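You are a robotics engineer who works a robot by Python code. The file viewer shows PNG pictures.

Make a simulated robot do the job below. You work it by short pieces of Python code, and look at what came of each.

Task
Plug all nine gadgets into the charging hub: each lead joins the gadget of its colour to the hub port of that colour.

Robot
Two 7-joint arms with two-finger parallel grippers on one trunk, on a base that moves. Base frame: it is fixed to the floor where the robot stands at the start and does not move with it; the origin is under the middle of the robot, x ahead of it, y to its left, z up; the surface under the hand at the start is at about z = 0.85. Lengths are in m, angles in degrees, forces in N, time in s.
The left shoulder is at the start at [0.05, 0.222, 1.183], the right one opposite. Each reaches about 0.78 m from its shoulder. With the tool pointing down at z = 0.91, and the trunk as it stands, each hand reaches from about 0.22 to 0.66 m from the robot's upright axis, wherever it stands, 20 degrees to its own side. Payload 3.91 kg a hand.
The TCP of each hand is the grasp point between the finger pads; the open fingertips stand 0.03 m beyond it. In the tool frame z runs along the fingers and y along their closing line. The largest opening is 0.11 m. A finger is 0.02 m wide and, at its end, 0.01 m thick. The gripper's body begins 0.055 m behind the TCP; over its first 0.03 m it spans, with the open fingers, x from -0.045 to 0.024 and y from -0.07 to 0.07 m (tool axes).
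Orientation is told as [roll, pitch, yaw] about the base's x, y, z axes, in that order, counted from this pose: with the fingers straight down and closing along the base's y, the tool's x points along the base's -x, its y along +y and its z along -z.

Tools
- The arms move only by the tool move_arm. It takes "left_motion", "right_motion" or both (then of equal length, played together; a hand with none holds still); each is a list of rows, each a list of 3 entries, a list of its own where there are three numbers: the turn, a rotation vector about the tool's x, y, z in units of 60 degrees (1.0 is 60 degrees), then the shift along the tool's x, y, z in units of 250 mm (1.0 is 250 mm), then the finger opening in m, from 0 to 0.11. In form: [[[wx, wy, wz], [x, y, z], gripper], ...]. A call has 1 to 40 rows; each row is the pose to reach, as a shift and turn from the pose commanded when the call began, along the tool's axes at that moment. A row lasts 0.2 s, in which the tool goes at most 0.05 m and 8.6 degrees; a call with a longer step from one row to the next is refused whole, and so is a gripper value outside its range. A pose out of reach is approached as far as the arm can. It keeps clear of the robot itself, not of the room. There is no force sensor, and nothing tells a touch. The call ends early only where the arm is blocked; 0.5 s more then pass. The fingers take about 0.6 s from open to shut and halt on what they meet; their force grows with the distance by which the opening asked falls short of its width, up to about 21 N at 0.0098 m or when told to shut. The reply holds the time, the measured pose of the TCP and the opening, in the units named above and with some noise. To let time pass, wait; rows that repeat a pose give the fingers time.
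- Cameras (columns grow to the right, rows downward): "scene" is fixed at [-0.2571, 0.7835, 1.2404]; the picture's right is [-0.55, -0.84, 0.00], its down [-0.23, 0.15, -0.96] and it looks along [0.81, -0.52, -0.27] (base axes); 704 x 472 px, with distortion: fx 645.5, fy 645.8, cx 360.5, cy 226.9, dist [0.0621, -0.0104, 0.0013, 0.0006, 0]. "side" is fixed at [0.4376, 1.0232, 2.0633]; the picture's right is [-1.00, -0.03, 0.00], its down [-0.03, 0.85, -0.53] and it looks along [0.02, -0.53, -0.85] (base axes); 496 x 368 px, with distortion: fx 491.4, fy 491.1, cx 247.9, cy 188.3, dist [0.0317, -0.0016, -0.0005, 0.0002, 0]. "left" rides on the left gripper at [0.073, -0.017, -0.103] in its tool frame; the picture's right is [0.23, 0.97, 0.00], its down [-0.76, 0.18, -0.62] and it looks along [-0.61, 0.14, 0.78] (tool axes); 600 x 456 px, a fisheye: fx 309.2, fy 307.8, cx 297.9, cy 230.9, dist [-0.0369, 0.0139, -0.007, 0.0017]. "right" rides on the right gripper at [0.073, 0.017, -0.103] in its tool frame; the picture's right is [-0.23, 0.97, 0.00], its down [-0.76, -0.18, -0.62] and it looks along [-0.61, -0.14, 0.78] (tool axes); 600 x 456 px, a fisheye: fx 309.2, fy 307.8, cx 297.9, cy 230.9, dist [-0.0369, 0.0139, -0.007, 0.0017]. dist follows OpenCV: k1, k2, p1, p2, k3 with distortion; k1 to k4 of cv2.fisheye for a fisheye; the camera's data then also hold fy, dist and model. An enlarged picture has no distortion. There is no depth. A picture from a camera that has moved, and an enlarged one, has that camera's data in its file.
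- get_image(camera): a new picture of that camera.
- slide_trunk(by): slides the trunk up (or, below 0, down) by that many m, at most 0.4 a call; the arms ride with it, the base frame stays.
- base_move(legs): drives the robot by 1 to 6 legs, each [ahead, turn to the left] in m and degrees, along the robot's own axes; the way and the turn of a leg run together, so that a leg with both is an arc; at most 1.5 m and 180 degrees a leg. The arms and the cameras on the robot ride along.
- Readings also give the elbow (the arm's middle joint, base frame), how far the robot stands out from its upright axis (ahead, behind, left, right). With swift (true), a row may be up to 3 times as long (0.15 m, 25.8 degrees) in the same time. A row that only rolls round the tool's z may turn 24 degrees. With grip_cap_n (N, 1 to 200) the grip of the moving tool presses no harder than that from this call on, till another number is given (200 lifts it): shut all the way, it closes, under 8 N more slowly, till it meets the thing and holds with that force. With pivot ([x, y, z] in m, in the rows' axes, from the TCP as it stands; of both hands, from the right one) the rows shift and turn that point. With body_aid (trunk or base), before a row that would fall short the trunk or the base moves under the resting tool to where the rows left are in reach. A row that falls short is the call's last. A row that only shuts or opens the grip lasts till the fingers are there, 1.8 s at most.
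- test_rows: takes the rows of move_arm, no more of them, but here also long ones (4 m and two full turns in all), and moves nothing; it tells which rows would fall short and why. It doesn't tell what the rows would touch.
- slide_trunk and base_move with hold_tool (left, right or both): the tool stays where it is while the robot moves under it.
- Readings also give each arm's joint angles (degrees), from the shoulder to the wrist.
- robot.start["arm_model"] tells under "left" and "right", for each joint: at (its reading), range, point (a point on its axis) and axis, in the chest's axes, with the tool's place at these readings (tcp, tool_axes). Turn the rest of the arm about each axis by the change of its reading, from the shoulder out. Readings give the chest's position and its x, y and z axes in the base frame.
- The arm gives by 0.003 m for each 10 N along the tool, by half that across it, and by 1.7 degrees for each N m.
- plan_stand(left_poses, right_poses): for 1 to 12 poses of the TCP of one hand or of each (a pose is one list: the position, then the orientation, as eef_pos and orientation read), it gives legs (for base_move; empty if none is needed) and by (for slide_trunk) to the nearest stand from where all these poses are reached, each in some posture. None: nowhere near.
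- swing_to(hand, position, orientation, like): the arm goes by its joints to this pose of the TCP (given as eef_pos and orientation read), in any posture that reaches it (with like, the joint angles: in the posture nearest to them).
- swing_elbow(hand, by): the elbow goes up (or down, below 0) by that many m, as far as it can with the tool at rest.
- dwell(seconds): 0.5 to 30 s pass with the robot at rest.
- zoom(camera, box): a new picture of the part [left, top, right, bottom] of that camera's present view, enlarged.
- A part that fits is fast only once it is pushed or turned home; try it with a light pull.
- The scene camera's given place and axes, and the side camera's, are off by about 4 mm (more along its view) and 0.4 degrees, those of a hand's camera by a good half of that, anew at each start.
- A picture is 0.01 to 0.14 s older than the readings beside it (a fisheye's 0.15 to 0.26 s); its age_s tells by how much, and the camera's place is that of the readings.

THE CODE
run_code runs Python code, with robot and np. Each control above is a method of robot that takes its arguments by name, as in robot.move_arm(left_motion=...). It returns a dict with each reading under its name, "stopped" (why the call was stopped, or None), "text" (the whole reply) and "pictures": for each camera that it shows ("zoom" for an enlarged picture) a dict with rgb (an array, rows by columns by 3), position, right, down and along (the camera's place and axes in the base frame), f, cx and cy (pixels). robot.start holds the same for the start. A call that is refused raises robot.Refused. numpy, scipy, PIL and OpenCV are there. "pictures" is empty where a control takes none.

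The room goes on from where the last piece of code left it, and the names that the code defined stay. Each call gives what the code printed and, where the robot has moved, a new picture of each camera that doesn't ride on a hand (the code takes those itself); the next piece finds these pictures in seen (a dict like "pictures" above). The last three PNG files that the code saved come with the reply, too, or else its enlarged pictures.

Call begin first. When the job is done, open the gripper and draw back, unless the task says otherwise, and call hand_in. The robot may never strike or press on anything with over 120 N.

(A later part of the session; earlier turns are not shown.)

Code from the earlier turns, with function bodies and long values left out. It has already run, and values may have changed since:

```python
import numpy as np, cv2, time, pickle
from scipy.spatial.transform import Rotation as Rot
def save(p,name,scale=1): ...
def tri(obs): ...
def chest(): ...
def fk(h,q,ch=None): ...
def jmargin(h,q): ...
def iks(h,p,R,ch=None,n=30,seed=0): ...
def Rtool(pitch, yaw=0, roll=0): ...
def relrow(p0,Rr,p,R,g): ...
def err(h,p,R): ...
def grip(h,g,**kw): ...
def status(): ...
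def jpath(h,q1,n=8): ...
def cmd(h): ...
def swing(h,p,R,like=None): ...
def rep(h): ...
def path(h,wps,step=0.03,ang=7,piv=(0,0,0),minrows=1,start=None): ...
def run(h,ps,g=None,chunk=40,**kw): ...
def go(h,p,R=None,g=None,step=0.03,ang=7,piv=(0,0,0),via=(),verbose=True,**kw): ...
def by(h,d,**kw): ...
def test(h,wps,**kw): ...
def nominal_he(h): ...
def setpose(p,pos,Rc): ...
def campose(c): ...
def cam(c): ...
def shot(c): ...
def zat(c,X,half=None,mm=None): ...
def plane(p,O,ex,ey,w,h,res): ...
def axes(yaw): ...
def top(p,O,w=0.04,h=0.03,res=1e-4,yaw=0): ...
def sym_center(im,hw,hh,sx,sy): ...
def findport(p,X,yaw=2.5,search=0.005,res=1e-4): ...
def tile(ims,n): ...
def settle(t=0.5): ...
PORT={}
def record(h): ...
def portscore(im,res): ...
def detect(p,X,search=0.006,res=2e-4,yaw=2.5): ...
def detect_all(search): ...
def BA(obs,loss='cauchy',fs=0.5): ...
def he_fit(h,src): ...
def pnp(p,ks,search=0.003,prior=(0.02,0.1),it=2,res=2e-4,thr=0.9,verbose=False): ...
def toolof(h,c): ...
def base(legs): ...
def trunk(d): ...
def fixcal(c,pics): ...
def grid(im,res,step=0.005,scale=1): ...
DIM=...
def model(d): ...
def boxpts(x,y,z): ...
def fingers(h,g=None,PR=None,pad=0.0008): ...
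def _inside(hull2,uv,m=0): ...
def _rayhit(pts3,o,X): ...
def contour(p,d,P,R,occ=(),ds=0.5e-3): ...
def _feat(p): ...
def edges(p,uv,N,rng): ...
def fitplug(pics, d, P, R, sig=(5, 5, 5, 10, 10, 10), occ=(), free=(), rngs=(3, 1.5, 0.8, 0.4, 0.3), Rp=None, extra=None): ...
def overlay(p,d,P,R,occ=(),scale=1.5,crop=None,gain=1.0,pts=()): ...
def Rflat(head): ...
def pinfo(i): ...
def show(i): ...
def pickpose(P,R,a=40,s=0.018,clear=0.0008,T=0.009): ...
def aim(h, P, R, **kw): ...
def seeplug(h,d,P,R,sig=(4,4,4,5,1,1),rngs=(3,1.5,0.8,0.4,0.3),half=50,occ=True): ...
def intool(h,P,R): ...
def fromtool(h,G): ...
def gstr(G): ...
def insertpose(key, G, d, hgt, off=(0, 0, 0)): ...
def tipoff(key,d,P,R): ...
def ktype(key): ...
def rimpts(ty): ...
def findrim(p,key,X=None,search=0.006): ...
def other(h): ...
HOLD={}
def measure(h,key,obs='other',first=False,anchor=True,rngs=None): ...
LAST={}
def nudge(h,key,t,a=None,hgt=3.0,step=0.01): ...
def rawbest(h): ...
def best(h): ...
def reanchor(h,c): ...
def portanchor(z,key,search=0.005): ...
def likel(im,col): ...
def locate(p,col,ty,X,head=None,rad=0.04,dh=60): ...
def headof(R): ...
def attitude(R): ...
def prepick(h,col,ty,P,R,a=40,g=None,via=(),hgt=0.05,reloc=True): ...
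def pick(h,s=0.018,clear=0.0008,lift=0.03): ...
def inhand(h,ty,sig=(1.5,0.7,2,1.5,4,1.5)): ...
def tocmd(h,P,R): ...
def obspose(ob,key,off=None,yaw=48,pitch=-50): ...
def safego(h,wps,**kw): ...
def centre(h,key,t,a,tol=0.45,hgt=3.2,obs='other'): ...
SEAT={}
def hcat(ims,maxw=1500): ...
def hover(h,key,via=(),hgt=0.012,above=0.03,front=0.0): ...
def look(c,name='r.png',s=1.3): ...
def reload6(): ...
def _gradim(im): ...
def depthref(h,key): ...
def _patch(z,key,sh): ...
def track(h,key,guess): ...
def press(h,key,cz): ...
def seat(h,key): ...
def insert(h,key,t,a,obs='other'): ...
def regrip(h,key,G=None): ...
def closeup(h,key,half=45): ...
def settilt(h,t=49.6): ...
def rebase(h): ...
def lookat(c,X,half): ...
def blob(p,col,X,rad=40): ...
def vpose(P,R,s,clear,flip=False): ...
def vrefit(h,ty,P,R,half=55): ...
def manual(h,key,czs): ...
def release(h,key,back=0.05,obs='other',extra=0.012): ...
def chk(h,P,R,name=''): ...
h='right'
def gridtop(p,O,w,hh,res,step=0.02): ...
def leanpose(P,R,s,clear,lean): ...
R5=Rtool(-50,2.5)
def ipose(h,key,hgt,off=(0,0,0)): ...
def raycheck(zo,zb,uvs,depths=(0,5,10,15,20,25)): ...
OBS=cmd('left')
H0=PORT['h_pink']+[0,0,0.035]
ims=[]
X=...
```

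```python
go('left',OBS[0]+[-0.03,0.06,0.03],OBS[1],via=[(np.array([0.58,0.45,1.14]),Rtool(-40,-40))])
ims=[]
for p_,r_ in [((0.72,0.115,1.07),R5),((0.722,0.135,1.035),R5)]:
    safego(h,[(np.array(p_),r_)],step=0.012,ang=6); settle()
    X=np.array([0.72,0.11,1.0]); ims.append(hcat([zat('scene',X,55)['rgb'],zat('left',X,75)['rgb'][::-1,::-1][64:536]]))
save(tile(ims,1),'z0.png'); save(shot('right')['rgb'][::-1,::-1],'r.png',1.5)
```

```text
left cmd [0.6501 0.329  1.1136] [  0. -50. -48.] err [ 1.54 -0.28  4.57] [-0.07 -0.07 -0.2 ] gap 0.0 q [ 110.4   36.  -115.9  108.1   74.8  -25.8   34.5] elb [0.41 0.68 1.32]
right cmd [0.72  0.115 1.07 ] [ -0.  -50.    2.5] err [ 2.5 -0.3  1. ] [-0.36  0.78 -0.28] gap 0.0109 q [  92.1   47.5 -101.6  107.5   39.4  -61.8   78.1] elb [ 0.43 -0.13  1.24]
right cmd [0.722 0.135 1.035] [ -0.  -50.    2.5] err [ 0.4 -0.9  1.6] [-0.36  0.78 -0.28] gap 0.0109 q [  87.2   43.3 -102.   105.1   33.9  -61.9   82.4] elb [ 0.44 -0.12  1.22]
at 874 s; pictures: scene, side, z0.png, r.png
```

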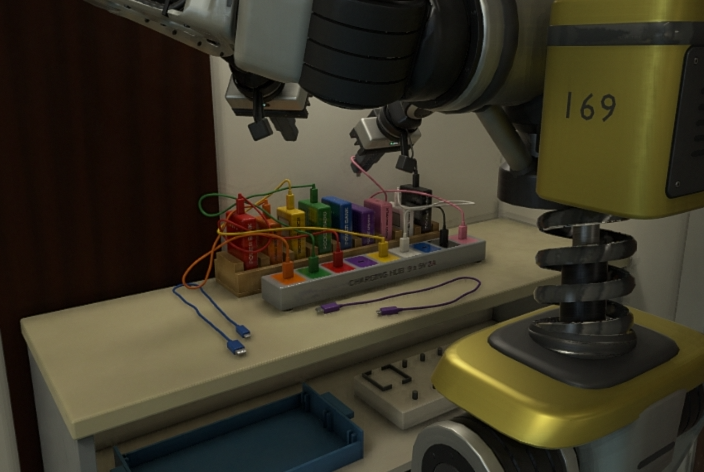

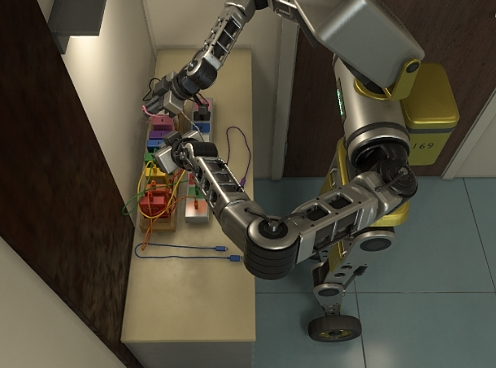

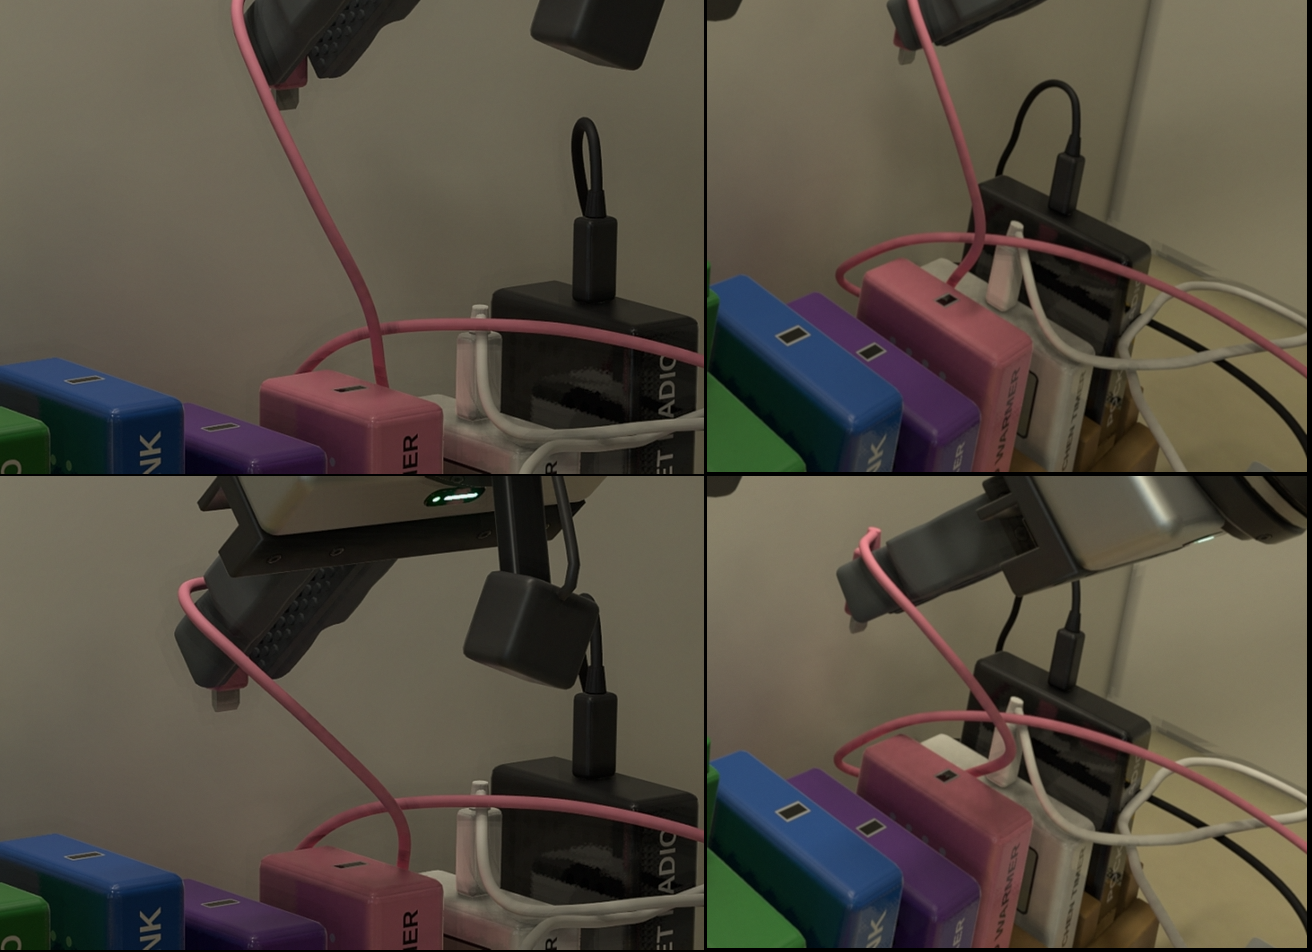

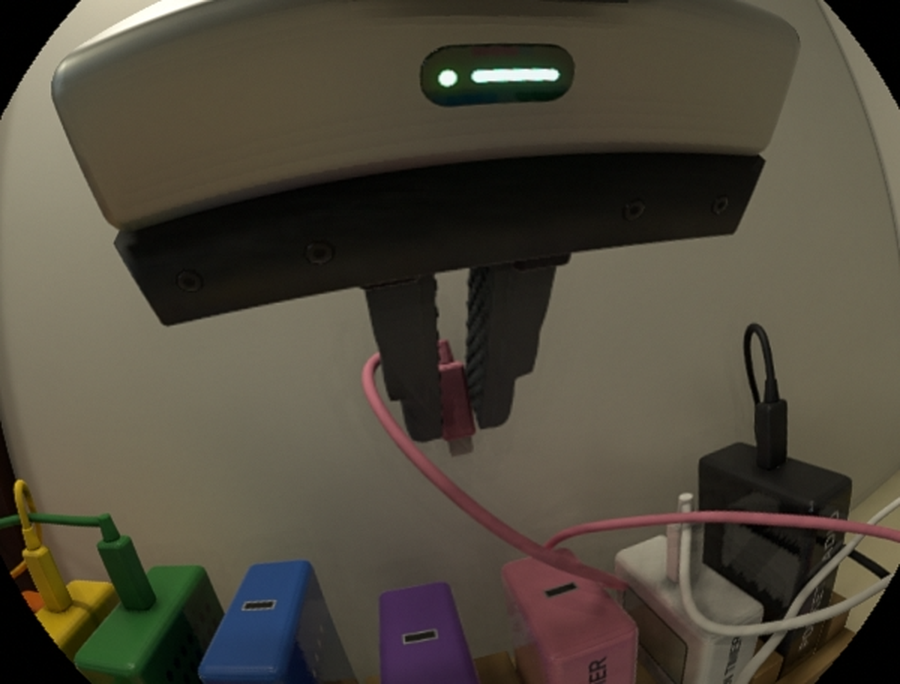

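```python
go('left',*OBS)
safego(h,[ipose(h,'g_pink',0.018,(0.028,0.008,0)),ipose(h,'g_pink',0.011)],step=0.008,ang=4); settle()
t,a=measure(h,'g_pink',first=True); save(hcat(LAST['ims']+LAST['vs']),'z0.png'); rep(h)
save(hcat([zat('scene',X,55)['rgb'],zat('left',X,55)['rgb'][::-1,::-1]]),'z1.png')
```

```text
left cmd [0.6801 0.269  1.0836] [  0. -50. -48.] err [-1.56 -1.48  0.57] [ 0.01 -0.16 -0.15] gap 0.0 q [ 103.6   22.9 -114.3   96.2   68.5  -25.    41.3] elb [0.45 0.62 1.3 ]
right cmd [0.6861 0.1144 1.0018] [  0.8 -50.7   1.9] err [-0.67 -0.71  2.12] [-0.18  0.62 -0.05] gap 0.0109 q [  84.4   49.4 -105.3  113.4   25.4  -61.9   88.7] elb [ 0.42 -0.14  1.21]
tip [-0.28 -0.13  8.01] ang [ 0.3  0.4 -0.1] rim 0.24 0.41 inl 0.80 n 130 in hand [ 6.48 -0.21 38.91] tilt 51.0 side -0.1 twist 0.0
right cmd [0.6861 0.1144 1.0018] [  0.8 -50.7   1.9] err [ 0.03 -0.31  0.82] [-0.18  0.62 -0.05] gap 0.0109 q [  84.2   49.4 -105.3  113.3   25.2  -61.9   88.8] elb [ 0.43 -0.14  1.21]
at 877 s; pictures: scene, side, z0.png, z1.png
```

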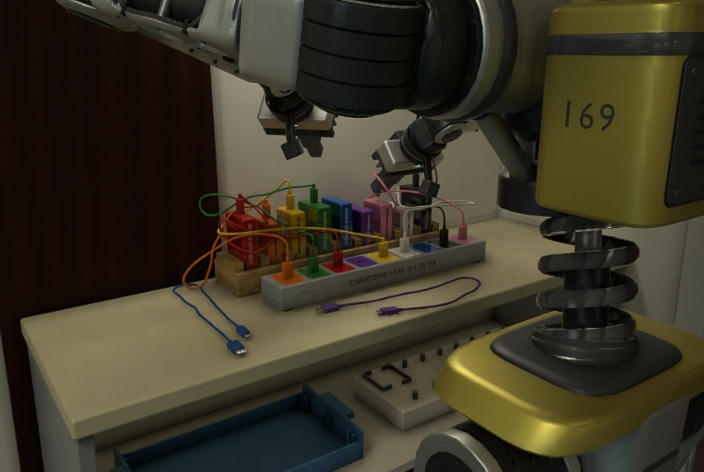

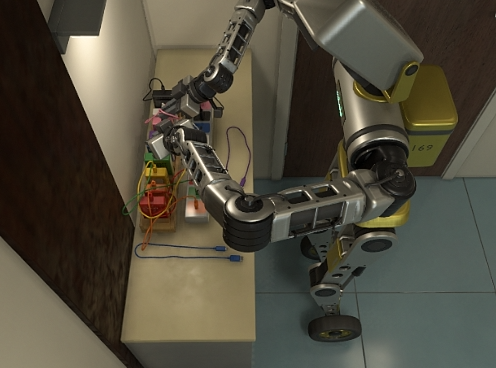

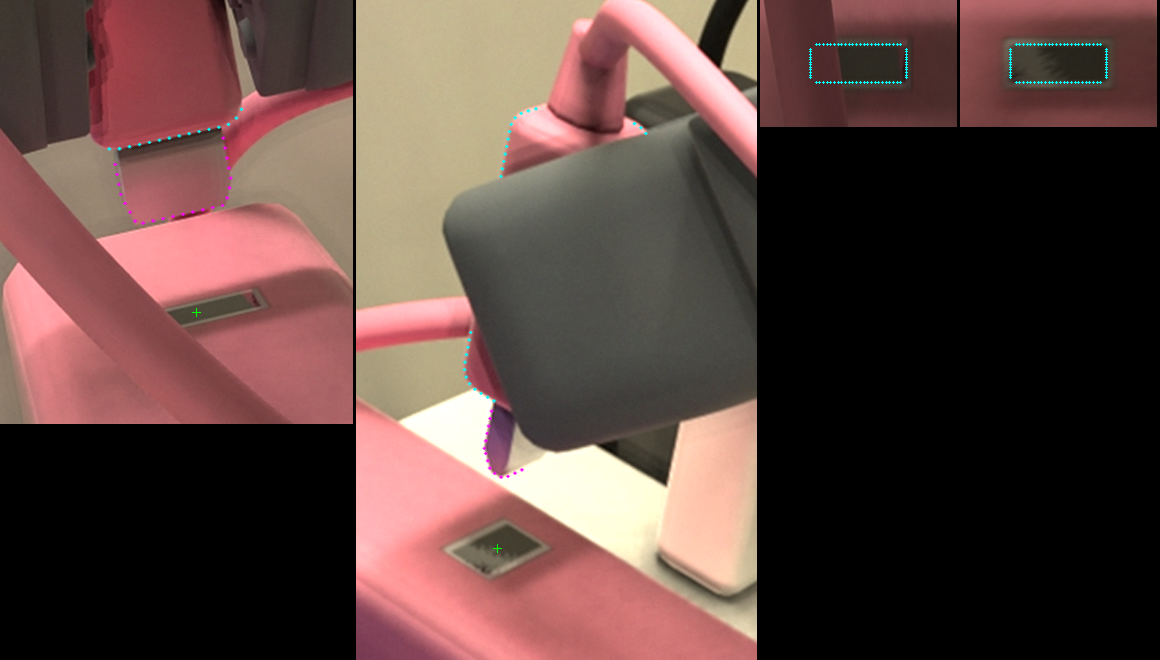

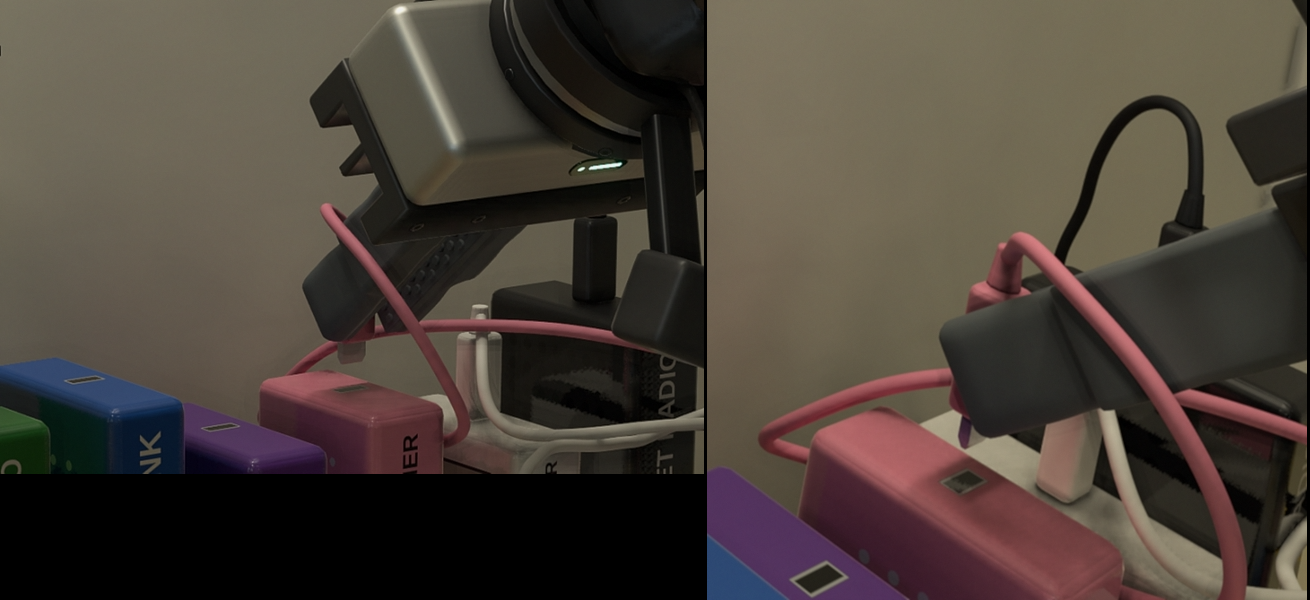

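```python
nudge(h,'g_pink',t,None,hgt=3.3); settle(); t,a=measure(h,'g_pink',anchor=False); save(hcat(LAST['ims']+LAST['vs']),'z0.png')
```

```text
tip [-0.65  0.09  5.33] ang [ 0.1  0.2 -0.1] rim 0.25 0.00 inl 0.72 n 128 in hand [ 6.53 -0.16 38.87] tilt 50.8 side -0.3 twist 0.0
at 879 s; pictures: scene, side, z0.png
```

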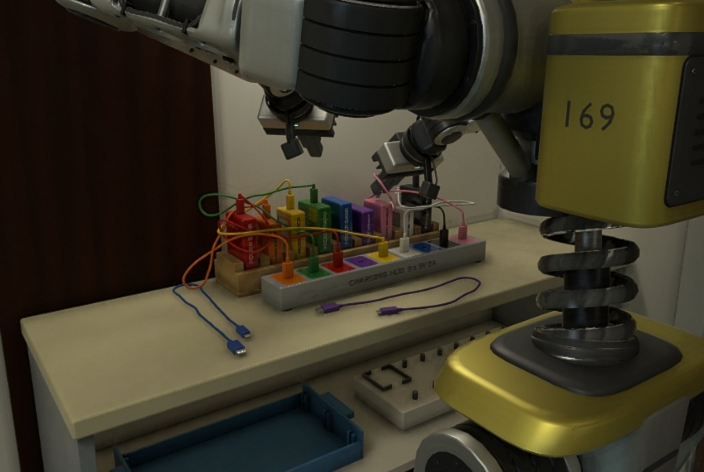

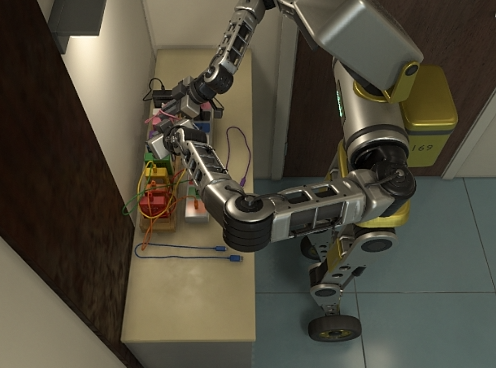

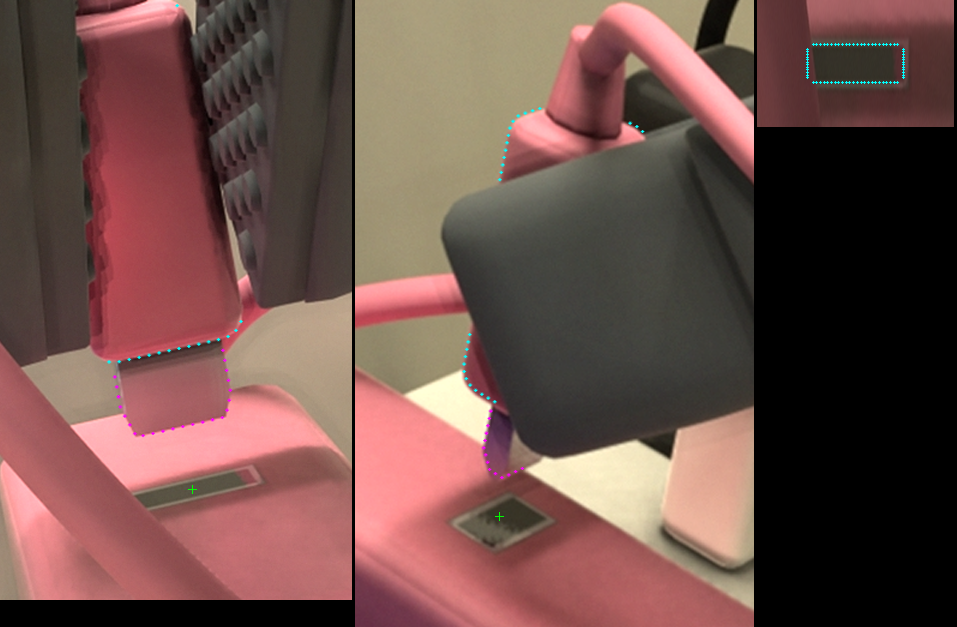

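```python
t,a=measure(h,'g_pink',anchor=True)
t,a=centre(h,'g_pink',t,a); save(hcat(LAST['ims']+LAST['vs']),'z0.png')
def startseat(h,key):
    depthref(h,key); SEAT.update(z0=cmd(h)[0][2]*1000-LAST['t'][2],ims=[])
if max(abs(t[0]),abs(t[1]))<0.6:
    startseat(h,'g_pink'); manual(h,'g_pink',[-3.5,-7.0])
```

```text
kept the old anchor [ 0.3 -0.   0.3]
tip [-0.66  0.09  5.33] ang [ 0.1  0.1 -0. ] rim 0.24 0.37 inl 0.73 n 128 in hand [ 6.53 -0.16 38.87] tilt 50.8 side -0.3 twist 0.0
   kept the old anchor [ 0.3 -0.   0.3]
tip [0.77 0.28 3.25] ang [-0.   0.1 -0.1] rim 0.33 0.36 inl 0.72 n 127 in hand [ 6.52 -0.15 38.89] tilt 50.8 side -0.4 twist 0.0
   kept the old anchor [ 0.3 -0.   0.3]
tip [ 0.13 -0.43  3.2 ] ang [-0.1  0.1 -0.1] rim 0.33 0.35 inl 0.80 n 127 in hand [ 6.52 -0.14 38.89] tilt 50.7 side -0.5 twist 0.0
   cz -3.5 tip -1.35 shoulder 5.15 lag 2.1 (read 3.3) dy -1.6 ncc 0.54 slip -0.04
   cz -7.0 tip -2.90 shoulder 3.60 lag 4.1 (read 4.0) dy -1.6 ncc 0.47 slip -0.04
at 883 s; pictures: scene, side, z0.png, z1.png
```

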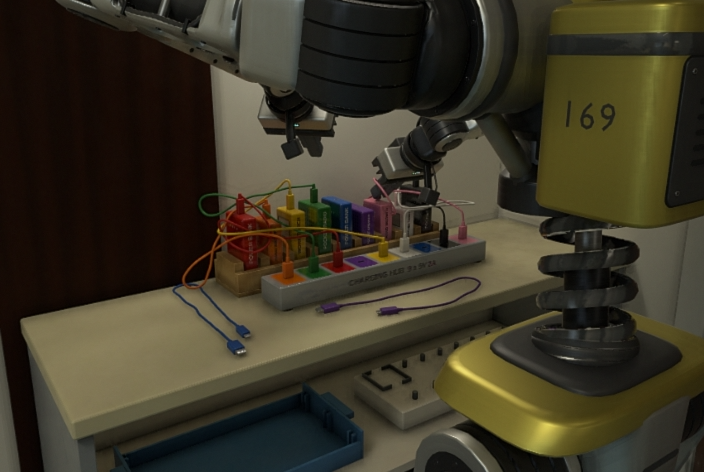

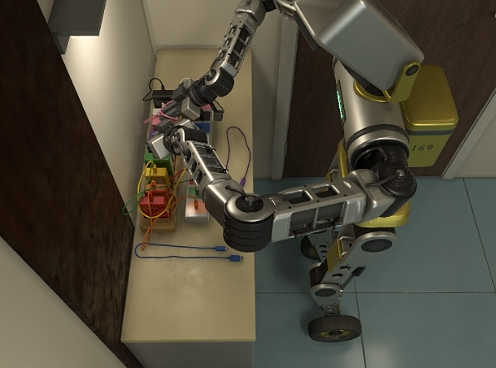

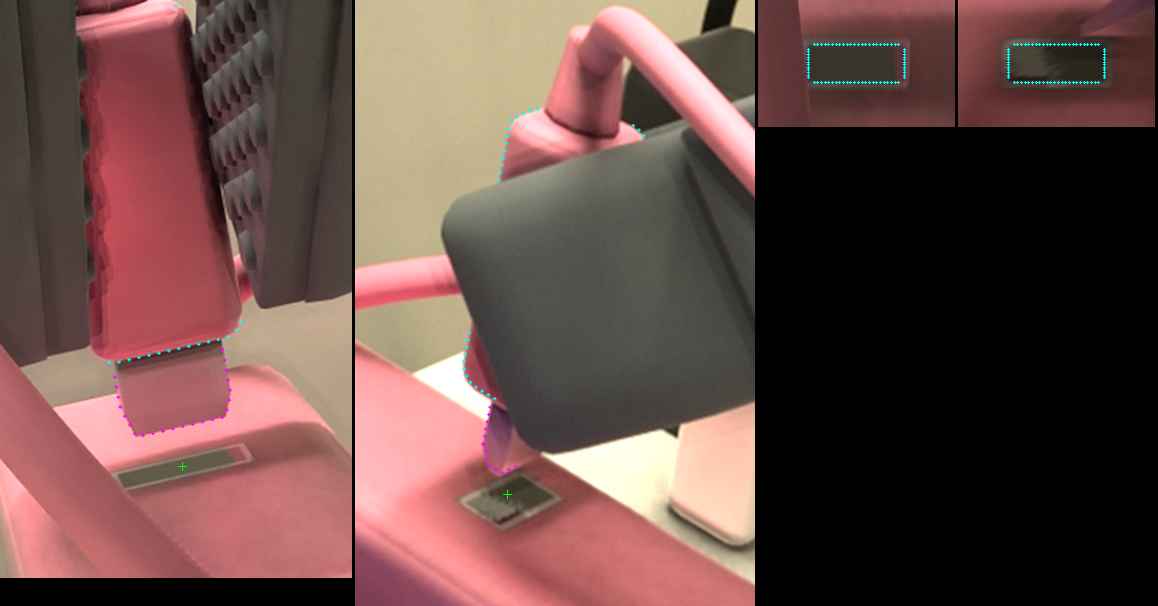

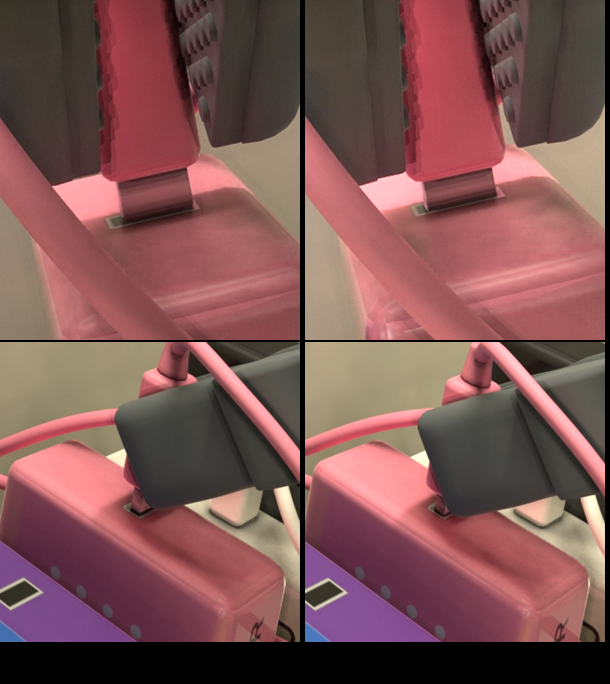

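```python
manual(h,'g_pink',[-9.5,-11.2,-12.8,-14.0])
```

```text
cz -9.5 tip -3.85 shoulder 2.65 lag 5.6 (read 5.2) dy -1.6 ncc 0.47 slip -0.09
   cz -11.2 tip -6.80 shoulder -0.30 lag 4.4 (read 4.3) dy 0.8 ncc 0.41 slip 0.37
   cz -12.8 tip -6.95 shoulder -0.45 lag 5.8 (read 5.8) dy 0.8 ncc 0.40 slip 0.44
   cz -14.0 tip -7.00 shoulder -0.50 lag 7.0 (read 6.9) dy 0.8 ncc 0.40 slip 0.37
at 888 s; pictures: scene, side, z1.png
```

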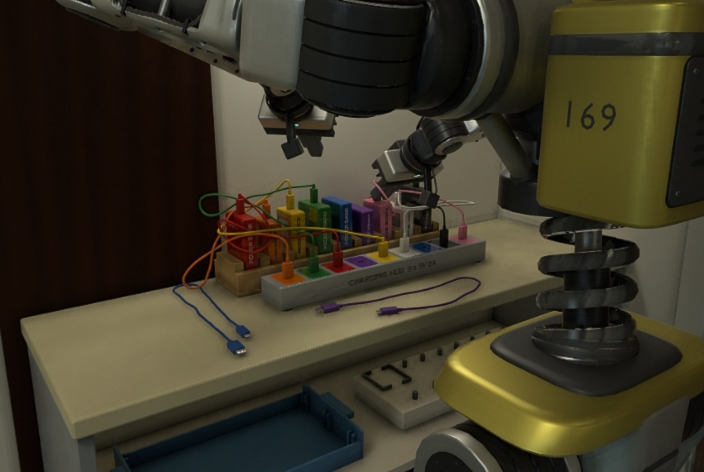

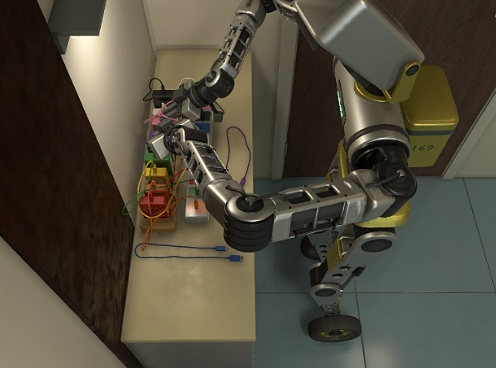

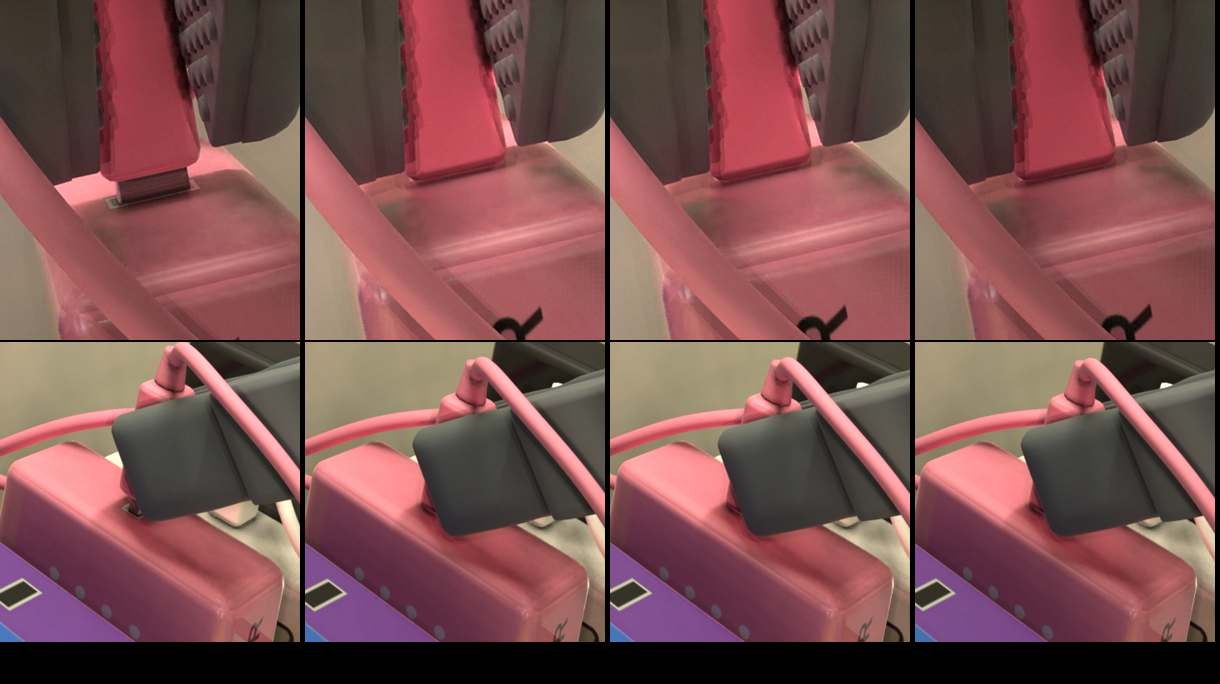

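```python
save(release(h,'g_pink',extra=0.007,back=0.085),'z2.png',0.8); save(shot('right')['rgb'][::-1,::-1],'r.png',1.5)
save(hcat([zat('scene',(0.67,0.08,0.97),75)['rgb'],zat('left',(0.68,0.1,0.97),75)['rgb'][::-1,::-1]]),'z1.png')
```

```text
at 892 s; pictures: scene, side, z2.png, r.png, z1.png
```

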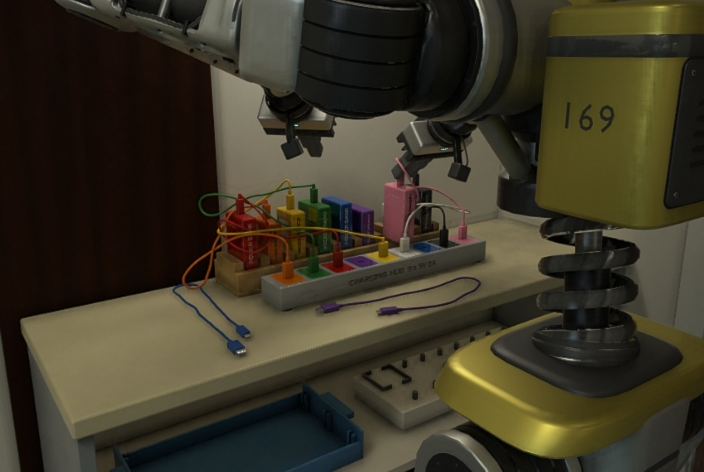

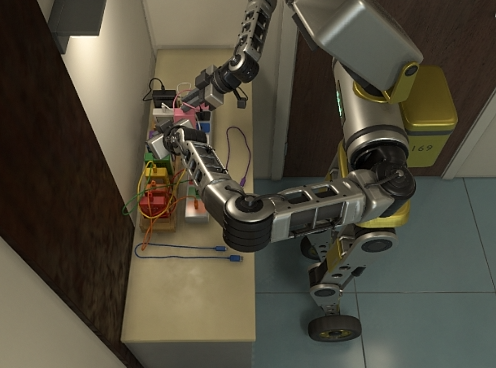

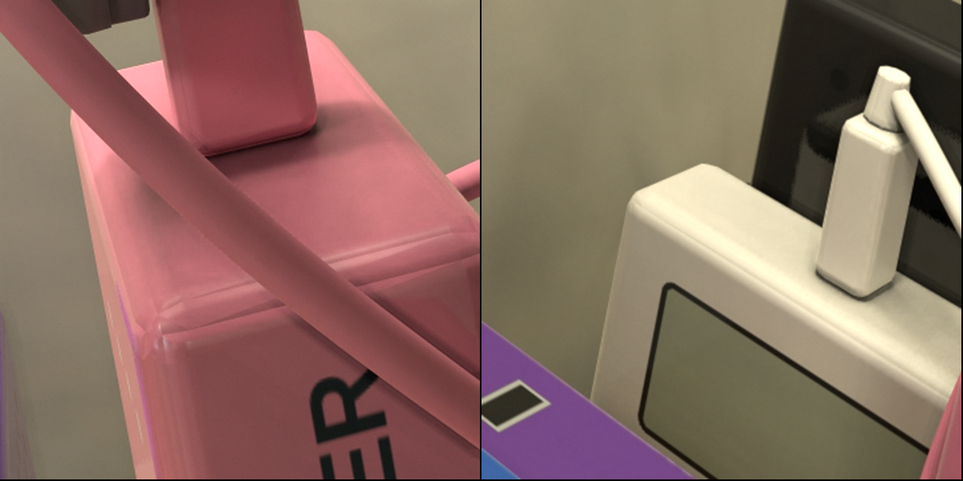

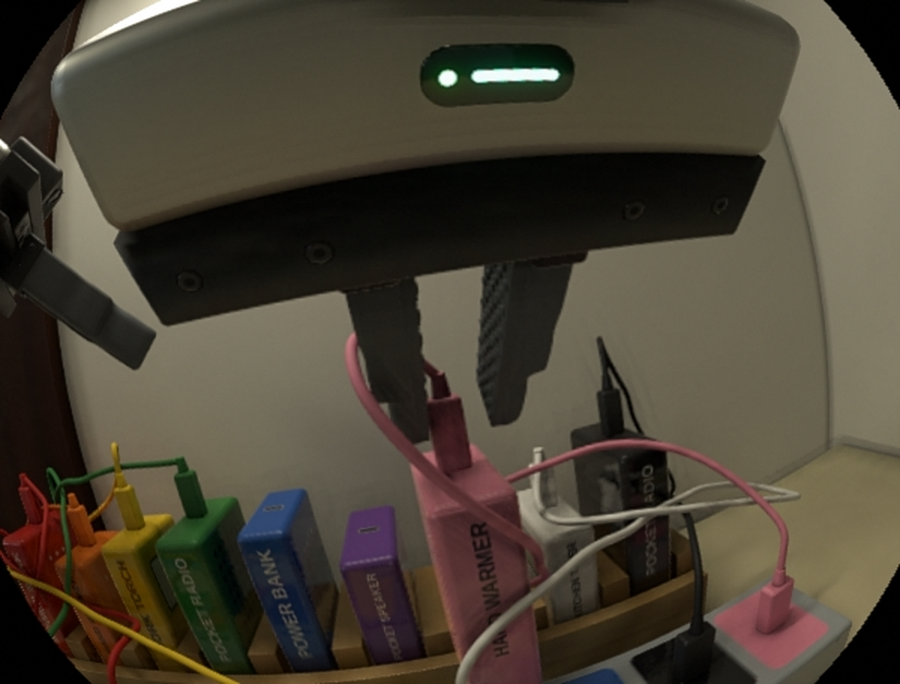

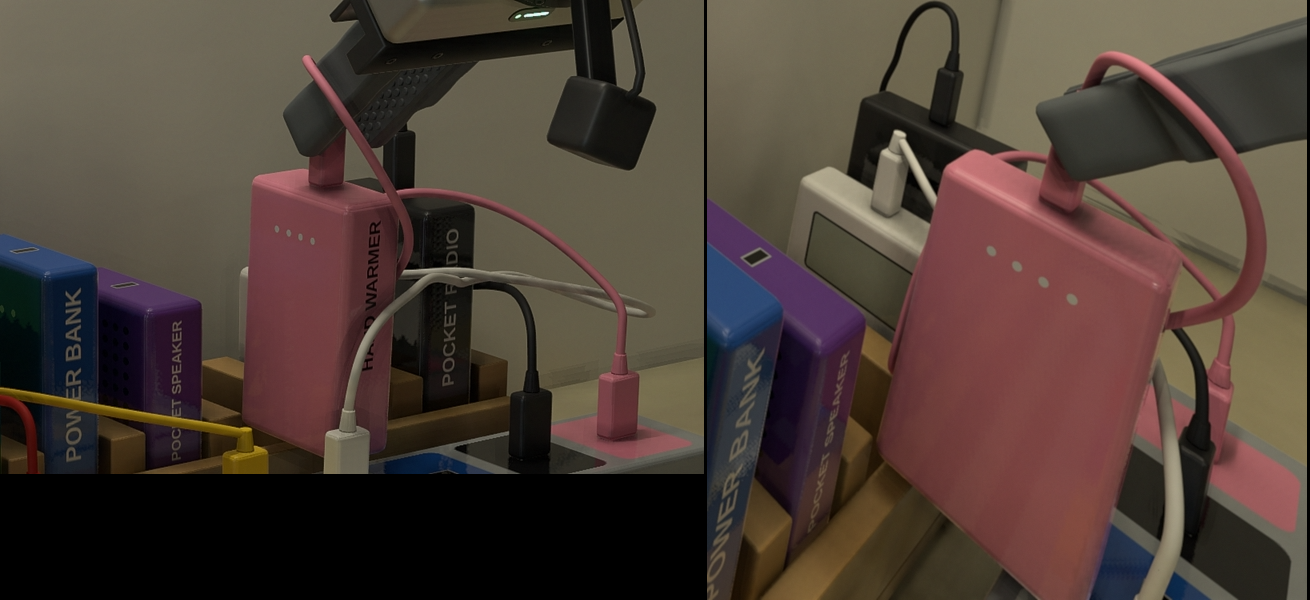

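```python
X=np.array([0.655,0.11,0.95]); status()
S1=dict(scene=zat('scene',X,60),side=zat('side',X,40),left=zat('left',X,85),right=zat('right',X,130))
save(S1['scene'],'z0.png',1.5); save(hcat([cv2.resize(S1['side']['rgb'],None,fx=1.6,fy=1.6),S1['right']['rgb'][::-1,::-1]]),'z1.png'); save(S1['left']['rgb'][::-1,::-1],'l.png',1.6)
```

```text
left [0.6781, 0.2694, 1.0819] [0.2, -50.1, -48.1] 0.0 [104.3, 23.1, -114.1, 96.4, 69.7, -25.2, 40.6] elbow [0.4505, 0.6188, 1.2941]
right [0.6203, 0.1115, 1.0398] [0.5, -50.1, 1.9] 0.019 [87.4, 56.5, -104.0, 130.6, 26.6, -72.2, 90.4] elbow [0.397, -0.1684, 1.2205]
base [0.1433, 0.2783, 3.2] chest [0.1447, 0.2783, 1.2336] out [0.561, 0.293, 0.39, 0.523] t 892.2 [-0.477, 0.005]
at 892 s; pictures: z0.png, z1.png, l.png
```

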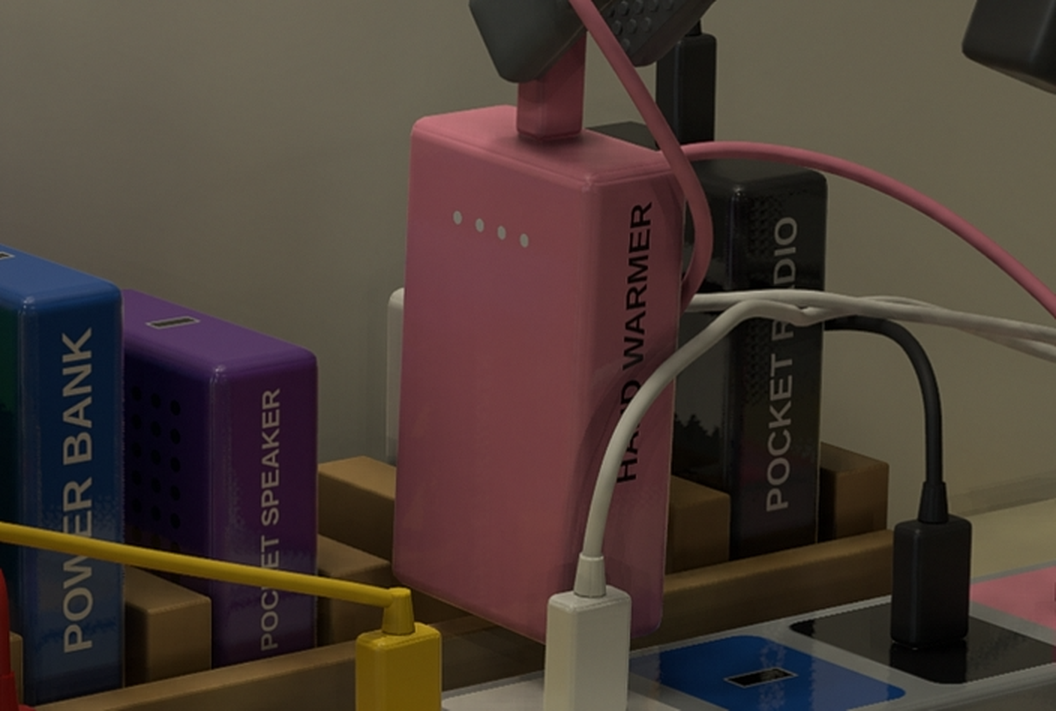

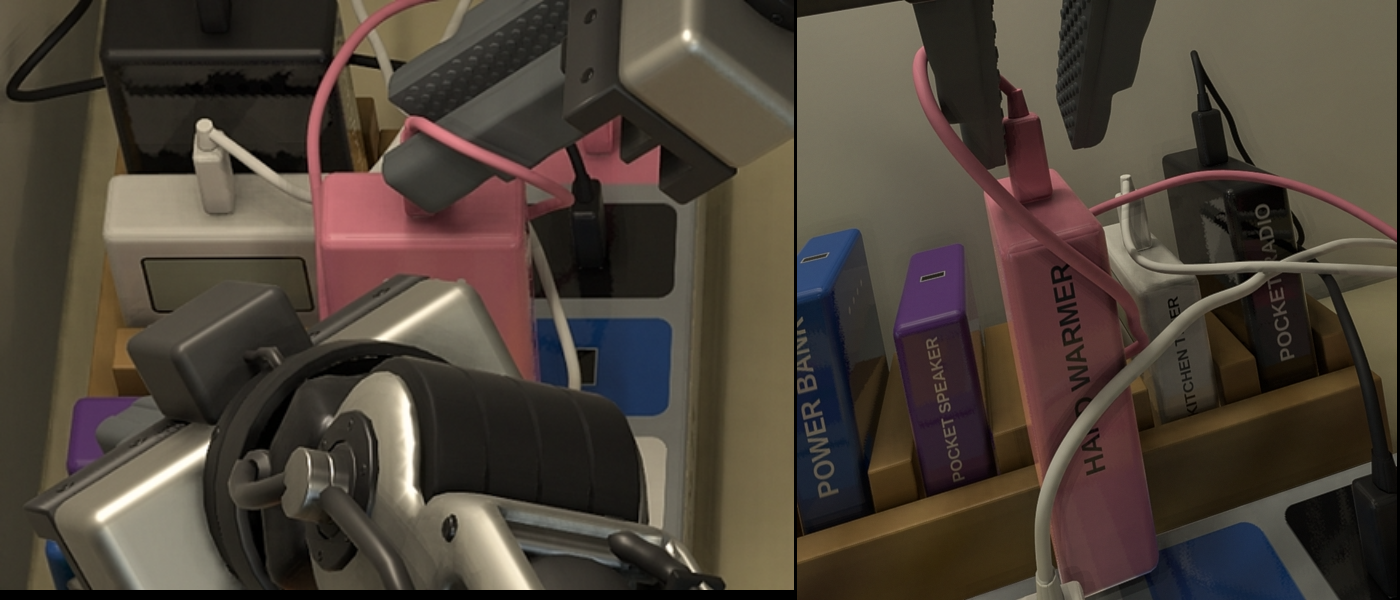

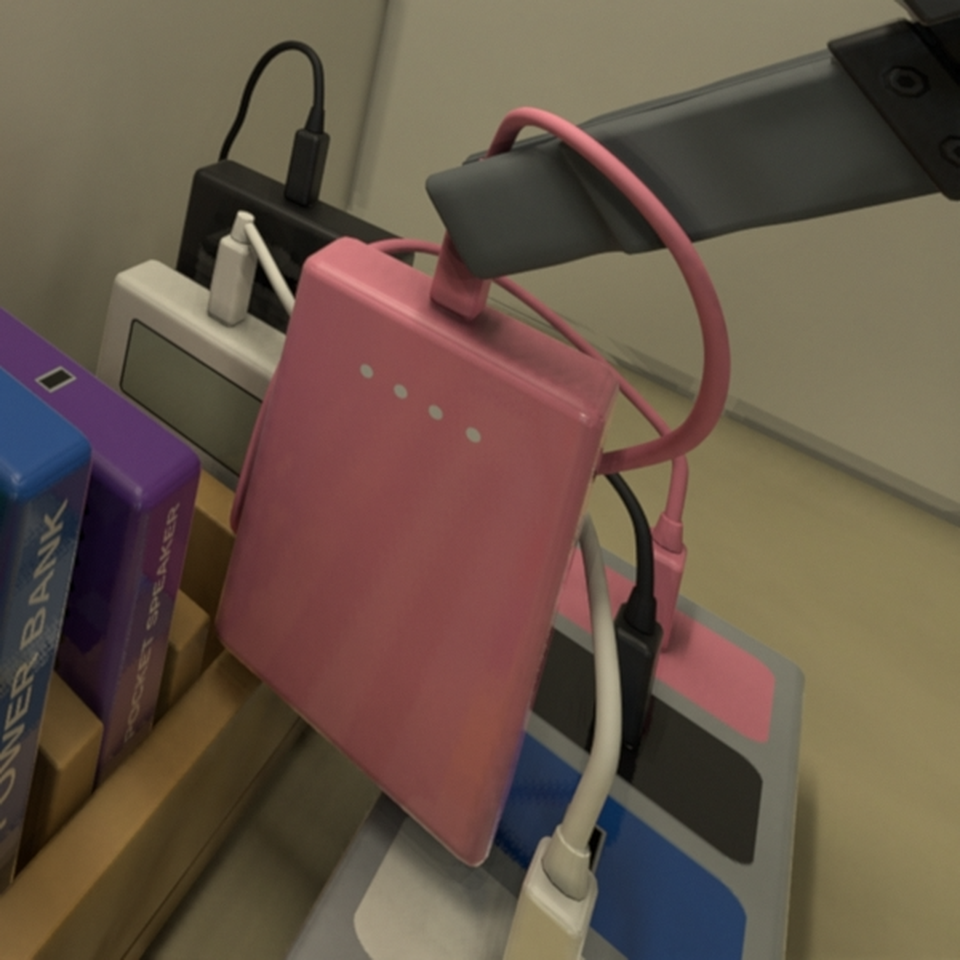

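```python
def us(p,uv,s,flip=False):
    uv=(np.array(uv,float)+0.5)/s-0.5
    if flip: uv=np.array(p['rgb'].shape[1::-1])-1-uv
    return uv
for nm,a_,b_ in [('topback',(413,122),(303,270)),('topfront',(590,185),(590,420)),('botback',(393,578),(218,640)),('whiteplug top',(590,556),(565,848)),('purple port',(171,322),(56,380))]:
    Xk,e=tri([(S1['scene'],us(S1['scene'],a_,1.5)),(S1['left'],us(S1['left'],b_,1.6,True))]); print(nm,np.round(Xk,4),e)
print(PORT['g_purple'],PORT['g_pink'],PORT['h_white'])
d=DIM['C']; Pg,Rg=fromtool(h,HOLD[h]); print('if held',Pg)
zo=zat(h,Pg+[0,0,-0.01],60); zb=zat('left',Pg+[0,0,-0.015],40)
P0=np.array([0.652,0.113,0.994]); 
save(hcat([overlay(zo,d,P0,Rg,fingers(h),gain=1.5,scale=1.0)[::-1,::-1],overlay(zb,d,P0,Rg,fingers(h),gain=1.5,scale=1.0)[::-1,::-1]]),'z0.png')
```

```text
topback [0.6659 0.1315 0.9993] [array([-0.4,  0.7]), array([-0.2,  0.5])]
topfront [0.6118 0.1265 0.9969] [array([ 1.1, -2.9]), array([ 1. , -2.9])]
botback [0.6686 0.1321 0.9038] [array([ 2.7, -2.7]), array([ 2.2, -2.5])]
whiteplug top [0.602  0.1321 0.9242] [array([ 0.5, -0.7]), array([ 0.5, -0.9])]
purple port [0.7061 0.163  0.9545] [array([ 2.1, -2.3]), array([ 1.8, -1.9])]
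[0.7085 0.1619 0.9531] [0.7105 0.116  0.9581] [0.6042 0.131  0.89  ]
if held [0.6447 0.1125 1.0105]
at 892 s; pictures: z0.png
```

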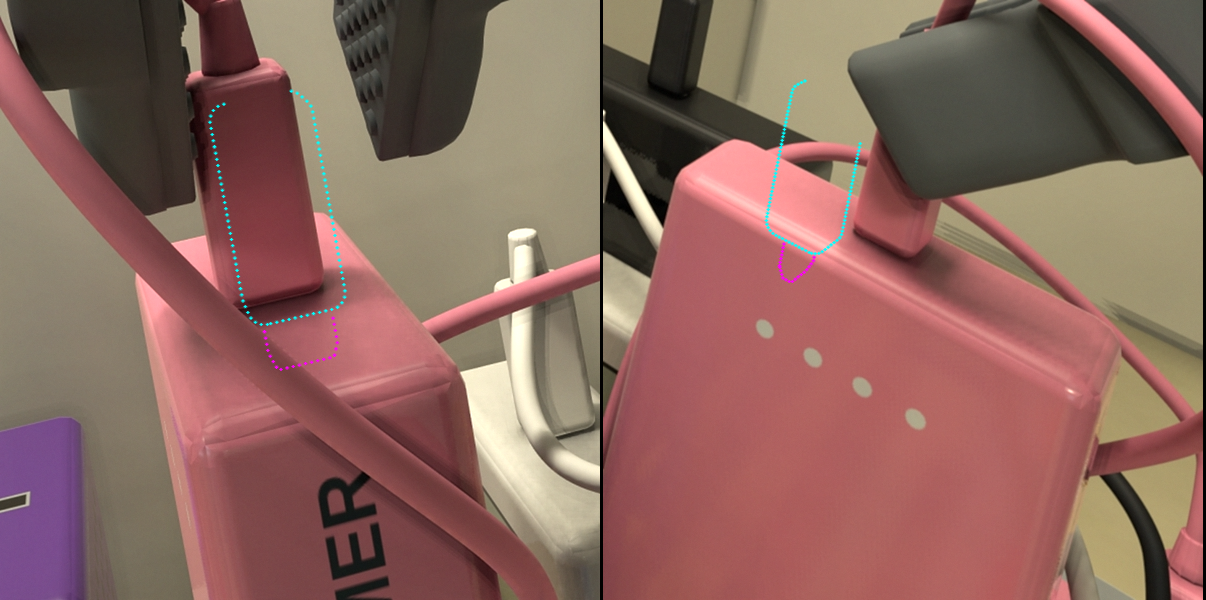

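```python
best_=None
slab=boxpts((-0.03,0.03),(-0.012,0.012),(-0.03,0.0))
for x0 in (0.637,0.641,0.645):
  for z0 in (0.996,1.0):
    P0=np.array([x0,0.116,z0]); P,R,i=fitplug([zo,zb],d,P0,Rg,sig=(4,4,4,3,3,3),occ=fingers(h)+[slab+P0],rngs=(3,1.5,0.8,0.4,0.3)); print(np.round(P,4),pinfo(i))
    if best_ is None or i['inl']>best_[2]['inl']: best_=(P,R,i)
P,R,i=best_; Gn=intool(h,P,R); print(gstr(Gn),gstr(HOLD[h])); print(np.degrees(Rot.from_matrix(R@Rg.T).as_rotvec()))
save(hcat([overlay(zo,d,P,R,fingers(h),gain=1.5,scale=1.0)[::-1,::-1],overlay(zb,d,P,R,fingers(h),gain=1.5,scale=1.0)[::-1,::-1]]),'z0.png')
S2=dict(right=zat('right',(0.68,0.115,0.89),75),scene=zat('scene',(0.68,0.13,0.895),35),left=zat('left',(0.69,0.12,0.9),45))
save(hcat([np.clip(S2['right']['rgb'][::-1,::-1]*1.6,0,255).astype(np.uint8),np.clip(S2['left']['rgb'][::-1,::-1]*1.6,0,255).astype(np.uint8)]),'z1.png',1.2); save(np.clip(S2['scene']['rgb']*1.6,0,255),'z2.png',1.5)
```

```text
[0.6391 0.1163 0.9968] x [-2.12  0.19 -0.85  0.01 -1.47 -1.03] sd [0.16 0.12 0.09 0.42 0.8  0.65] n 161 inl 0.70 med 0.030
[0.6391 0.1162 1.0011] x [-2.12  0.1  -1.06  0.27 -2.12 -0.75] sd [0.11 0.08 0.07 0.34 0.87 0.64] n 195 inl 0.72 med 0.061
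[0.6391 0.1163 0.9977] x [ 1.88  0.38 -1.7   0.01 -1.58 -1.  ] sd [0.15 0.11 0.09 0.4  0.82 0.65] n 170 inl 0.66 med 0.030
[0.6391 0.1162 1.0011] x [ 1.86  0.27 -1.07  0.31 -2.24 -0.64] sd [0.11 0.09 0.06 0.35 0.88 0.64] n 193 inl 0.69 med 0.051
[0.6437 0.116  0.9968] x [ 1.27  0.03 -0.78 -0.1  -1.51 -2.49] sd [0.37 0.1  0.08 0.44 1.65 1.2 ] n 138 inl 0.71 med 0.031
[0.6433 0.1159 1.0003] x [ 1.72  0.02 -0.29 -0.33  0.62 -2.26] sd [0.33 0.07 0.07 0.4  1.98 1.2 ] n 134 inl 0.77 med 0.025
in hand [15.2   3.18 44.45] tilt 51.7 side 0.2 twist -2.3 in hand [ 6.48 -0.21 38.91] tilt 51.0 side -0.1 twist 0.0
[0.3109 0.6248 2.2613]
at 892 s; pictures: z0.png, z1.png, z2.png
```

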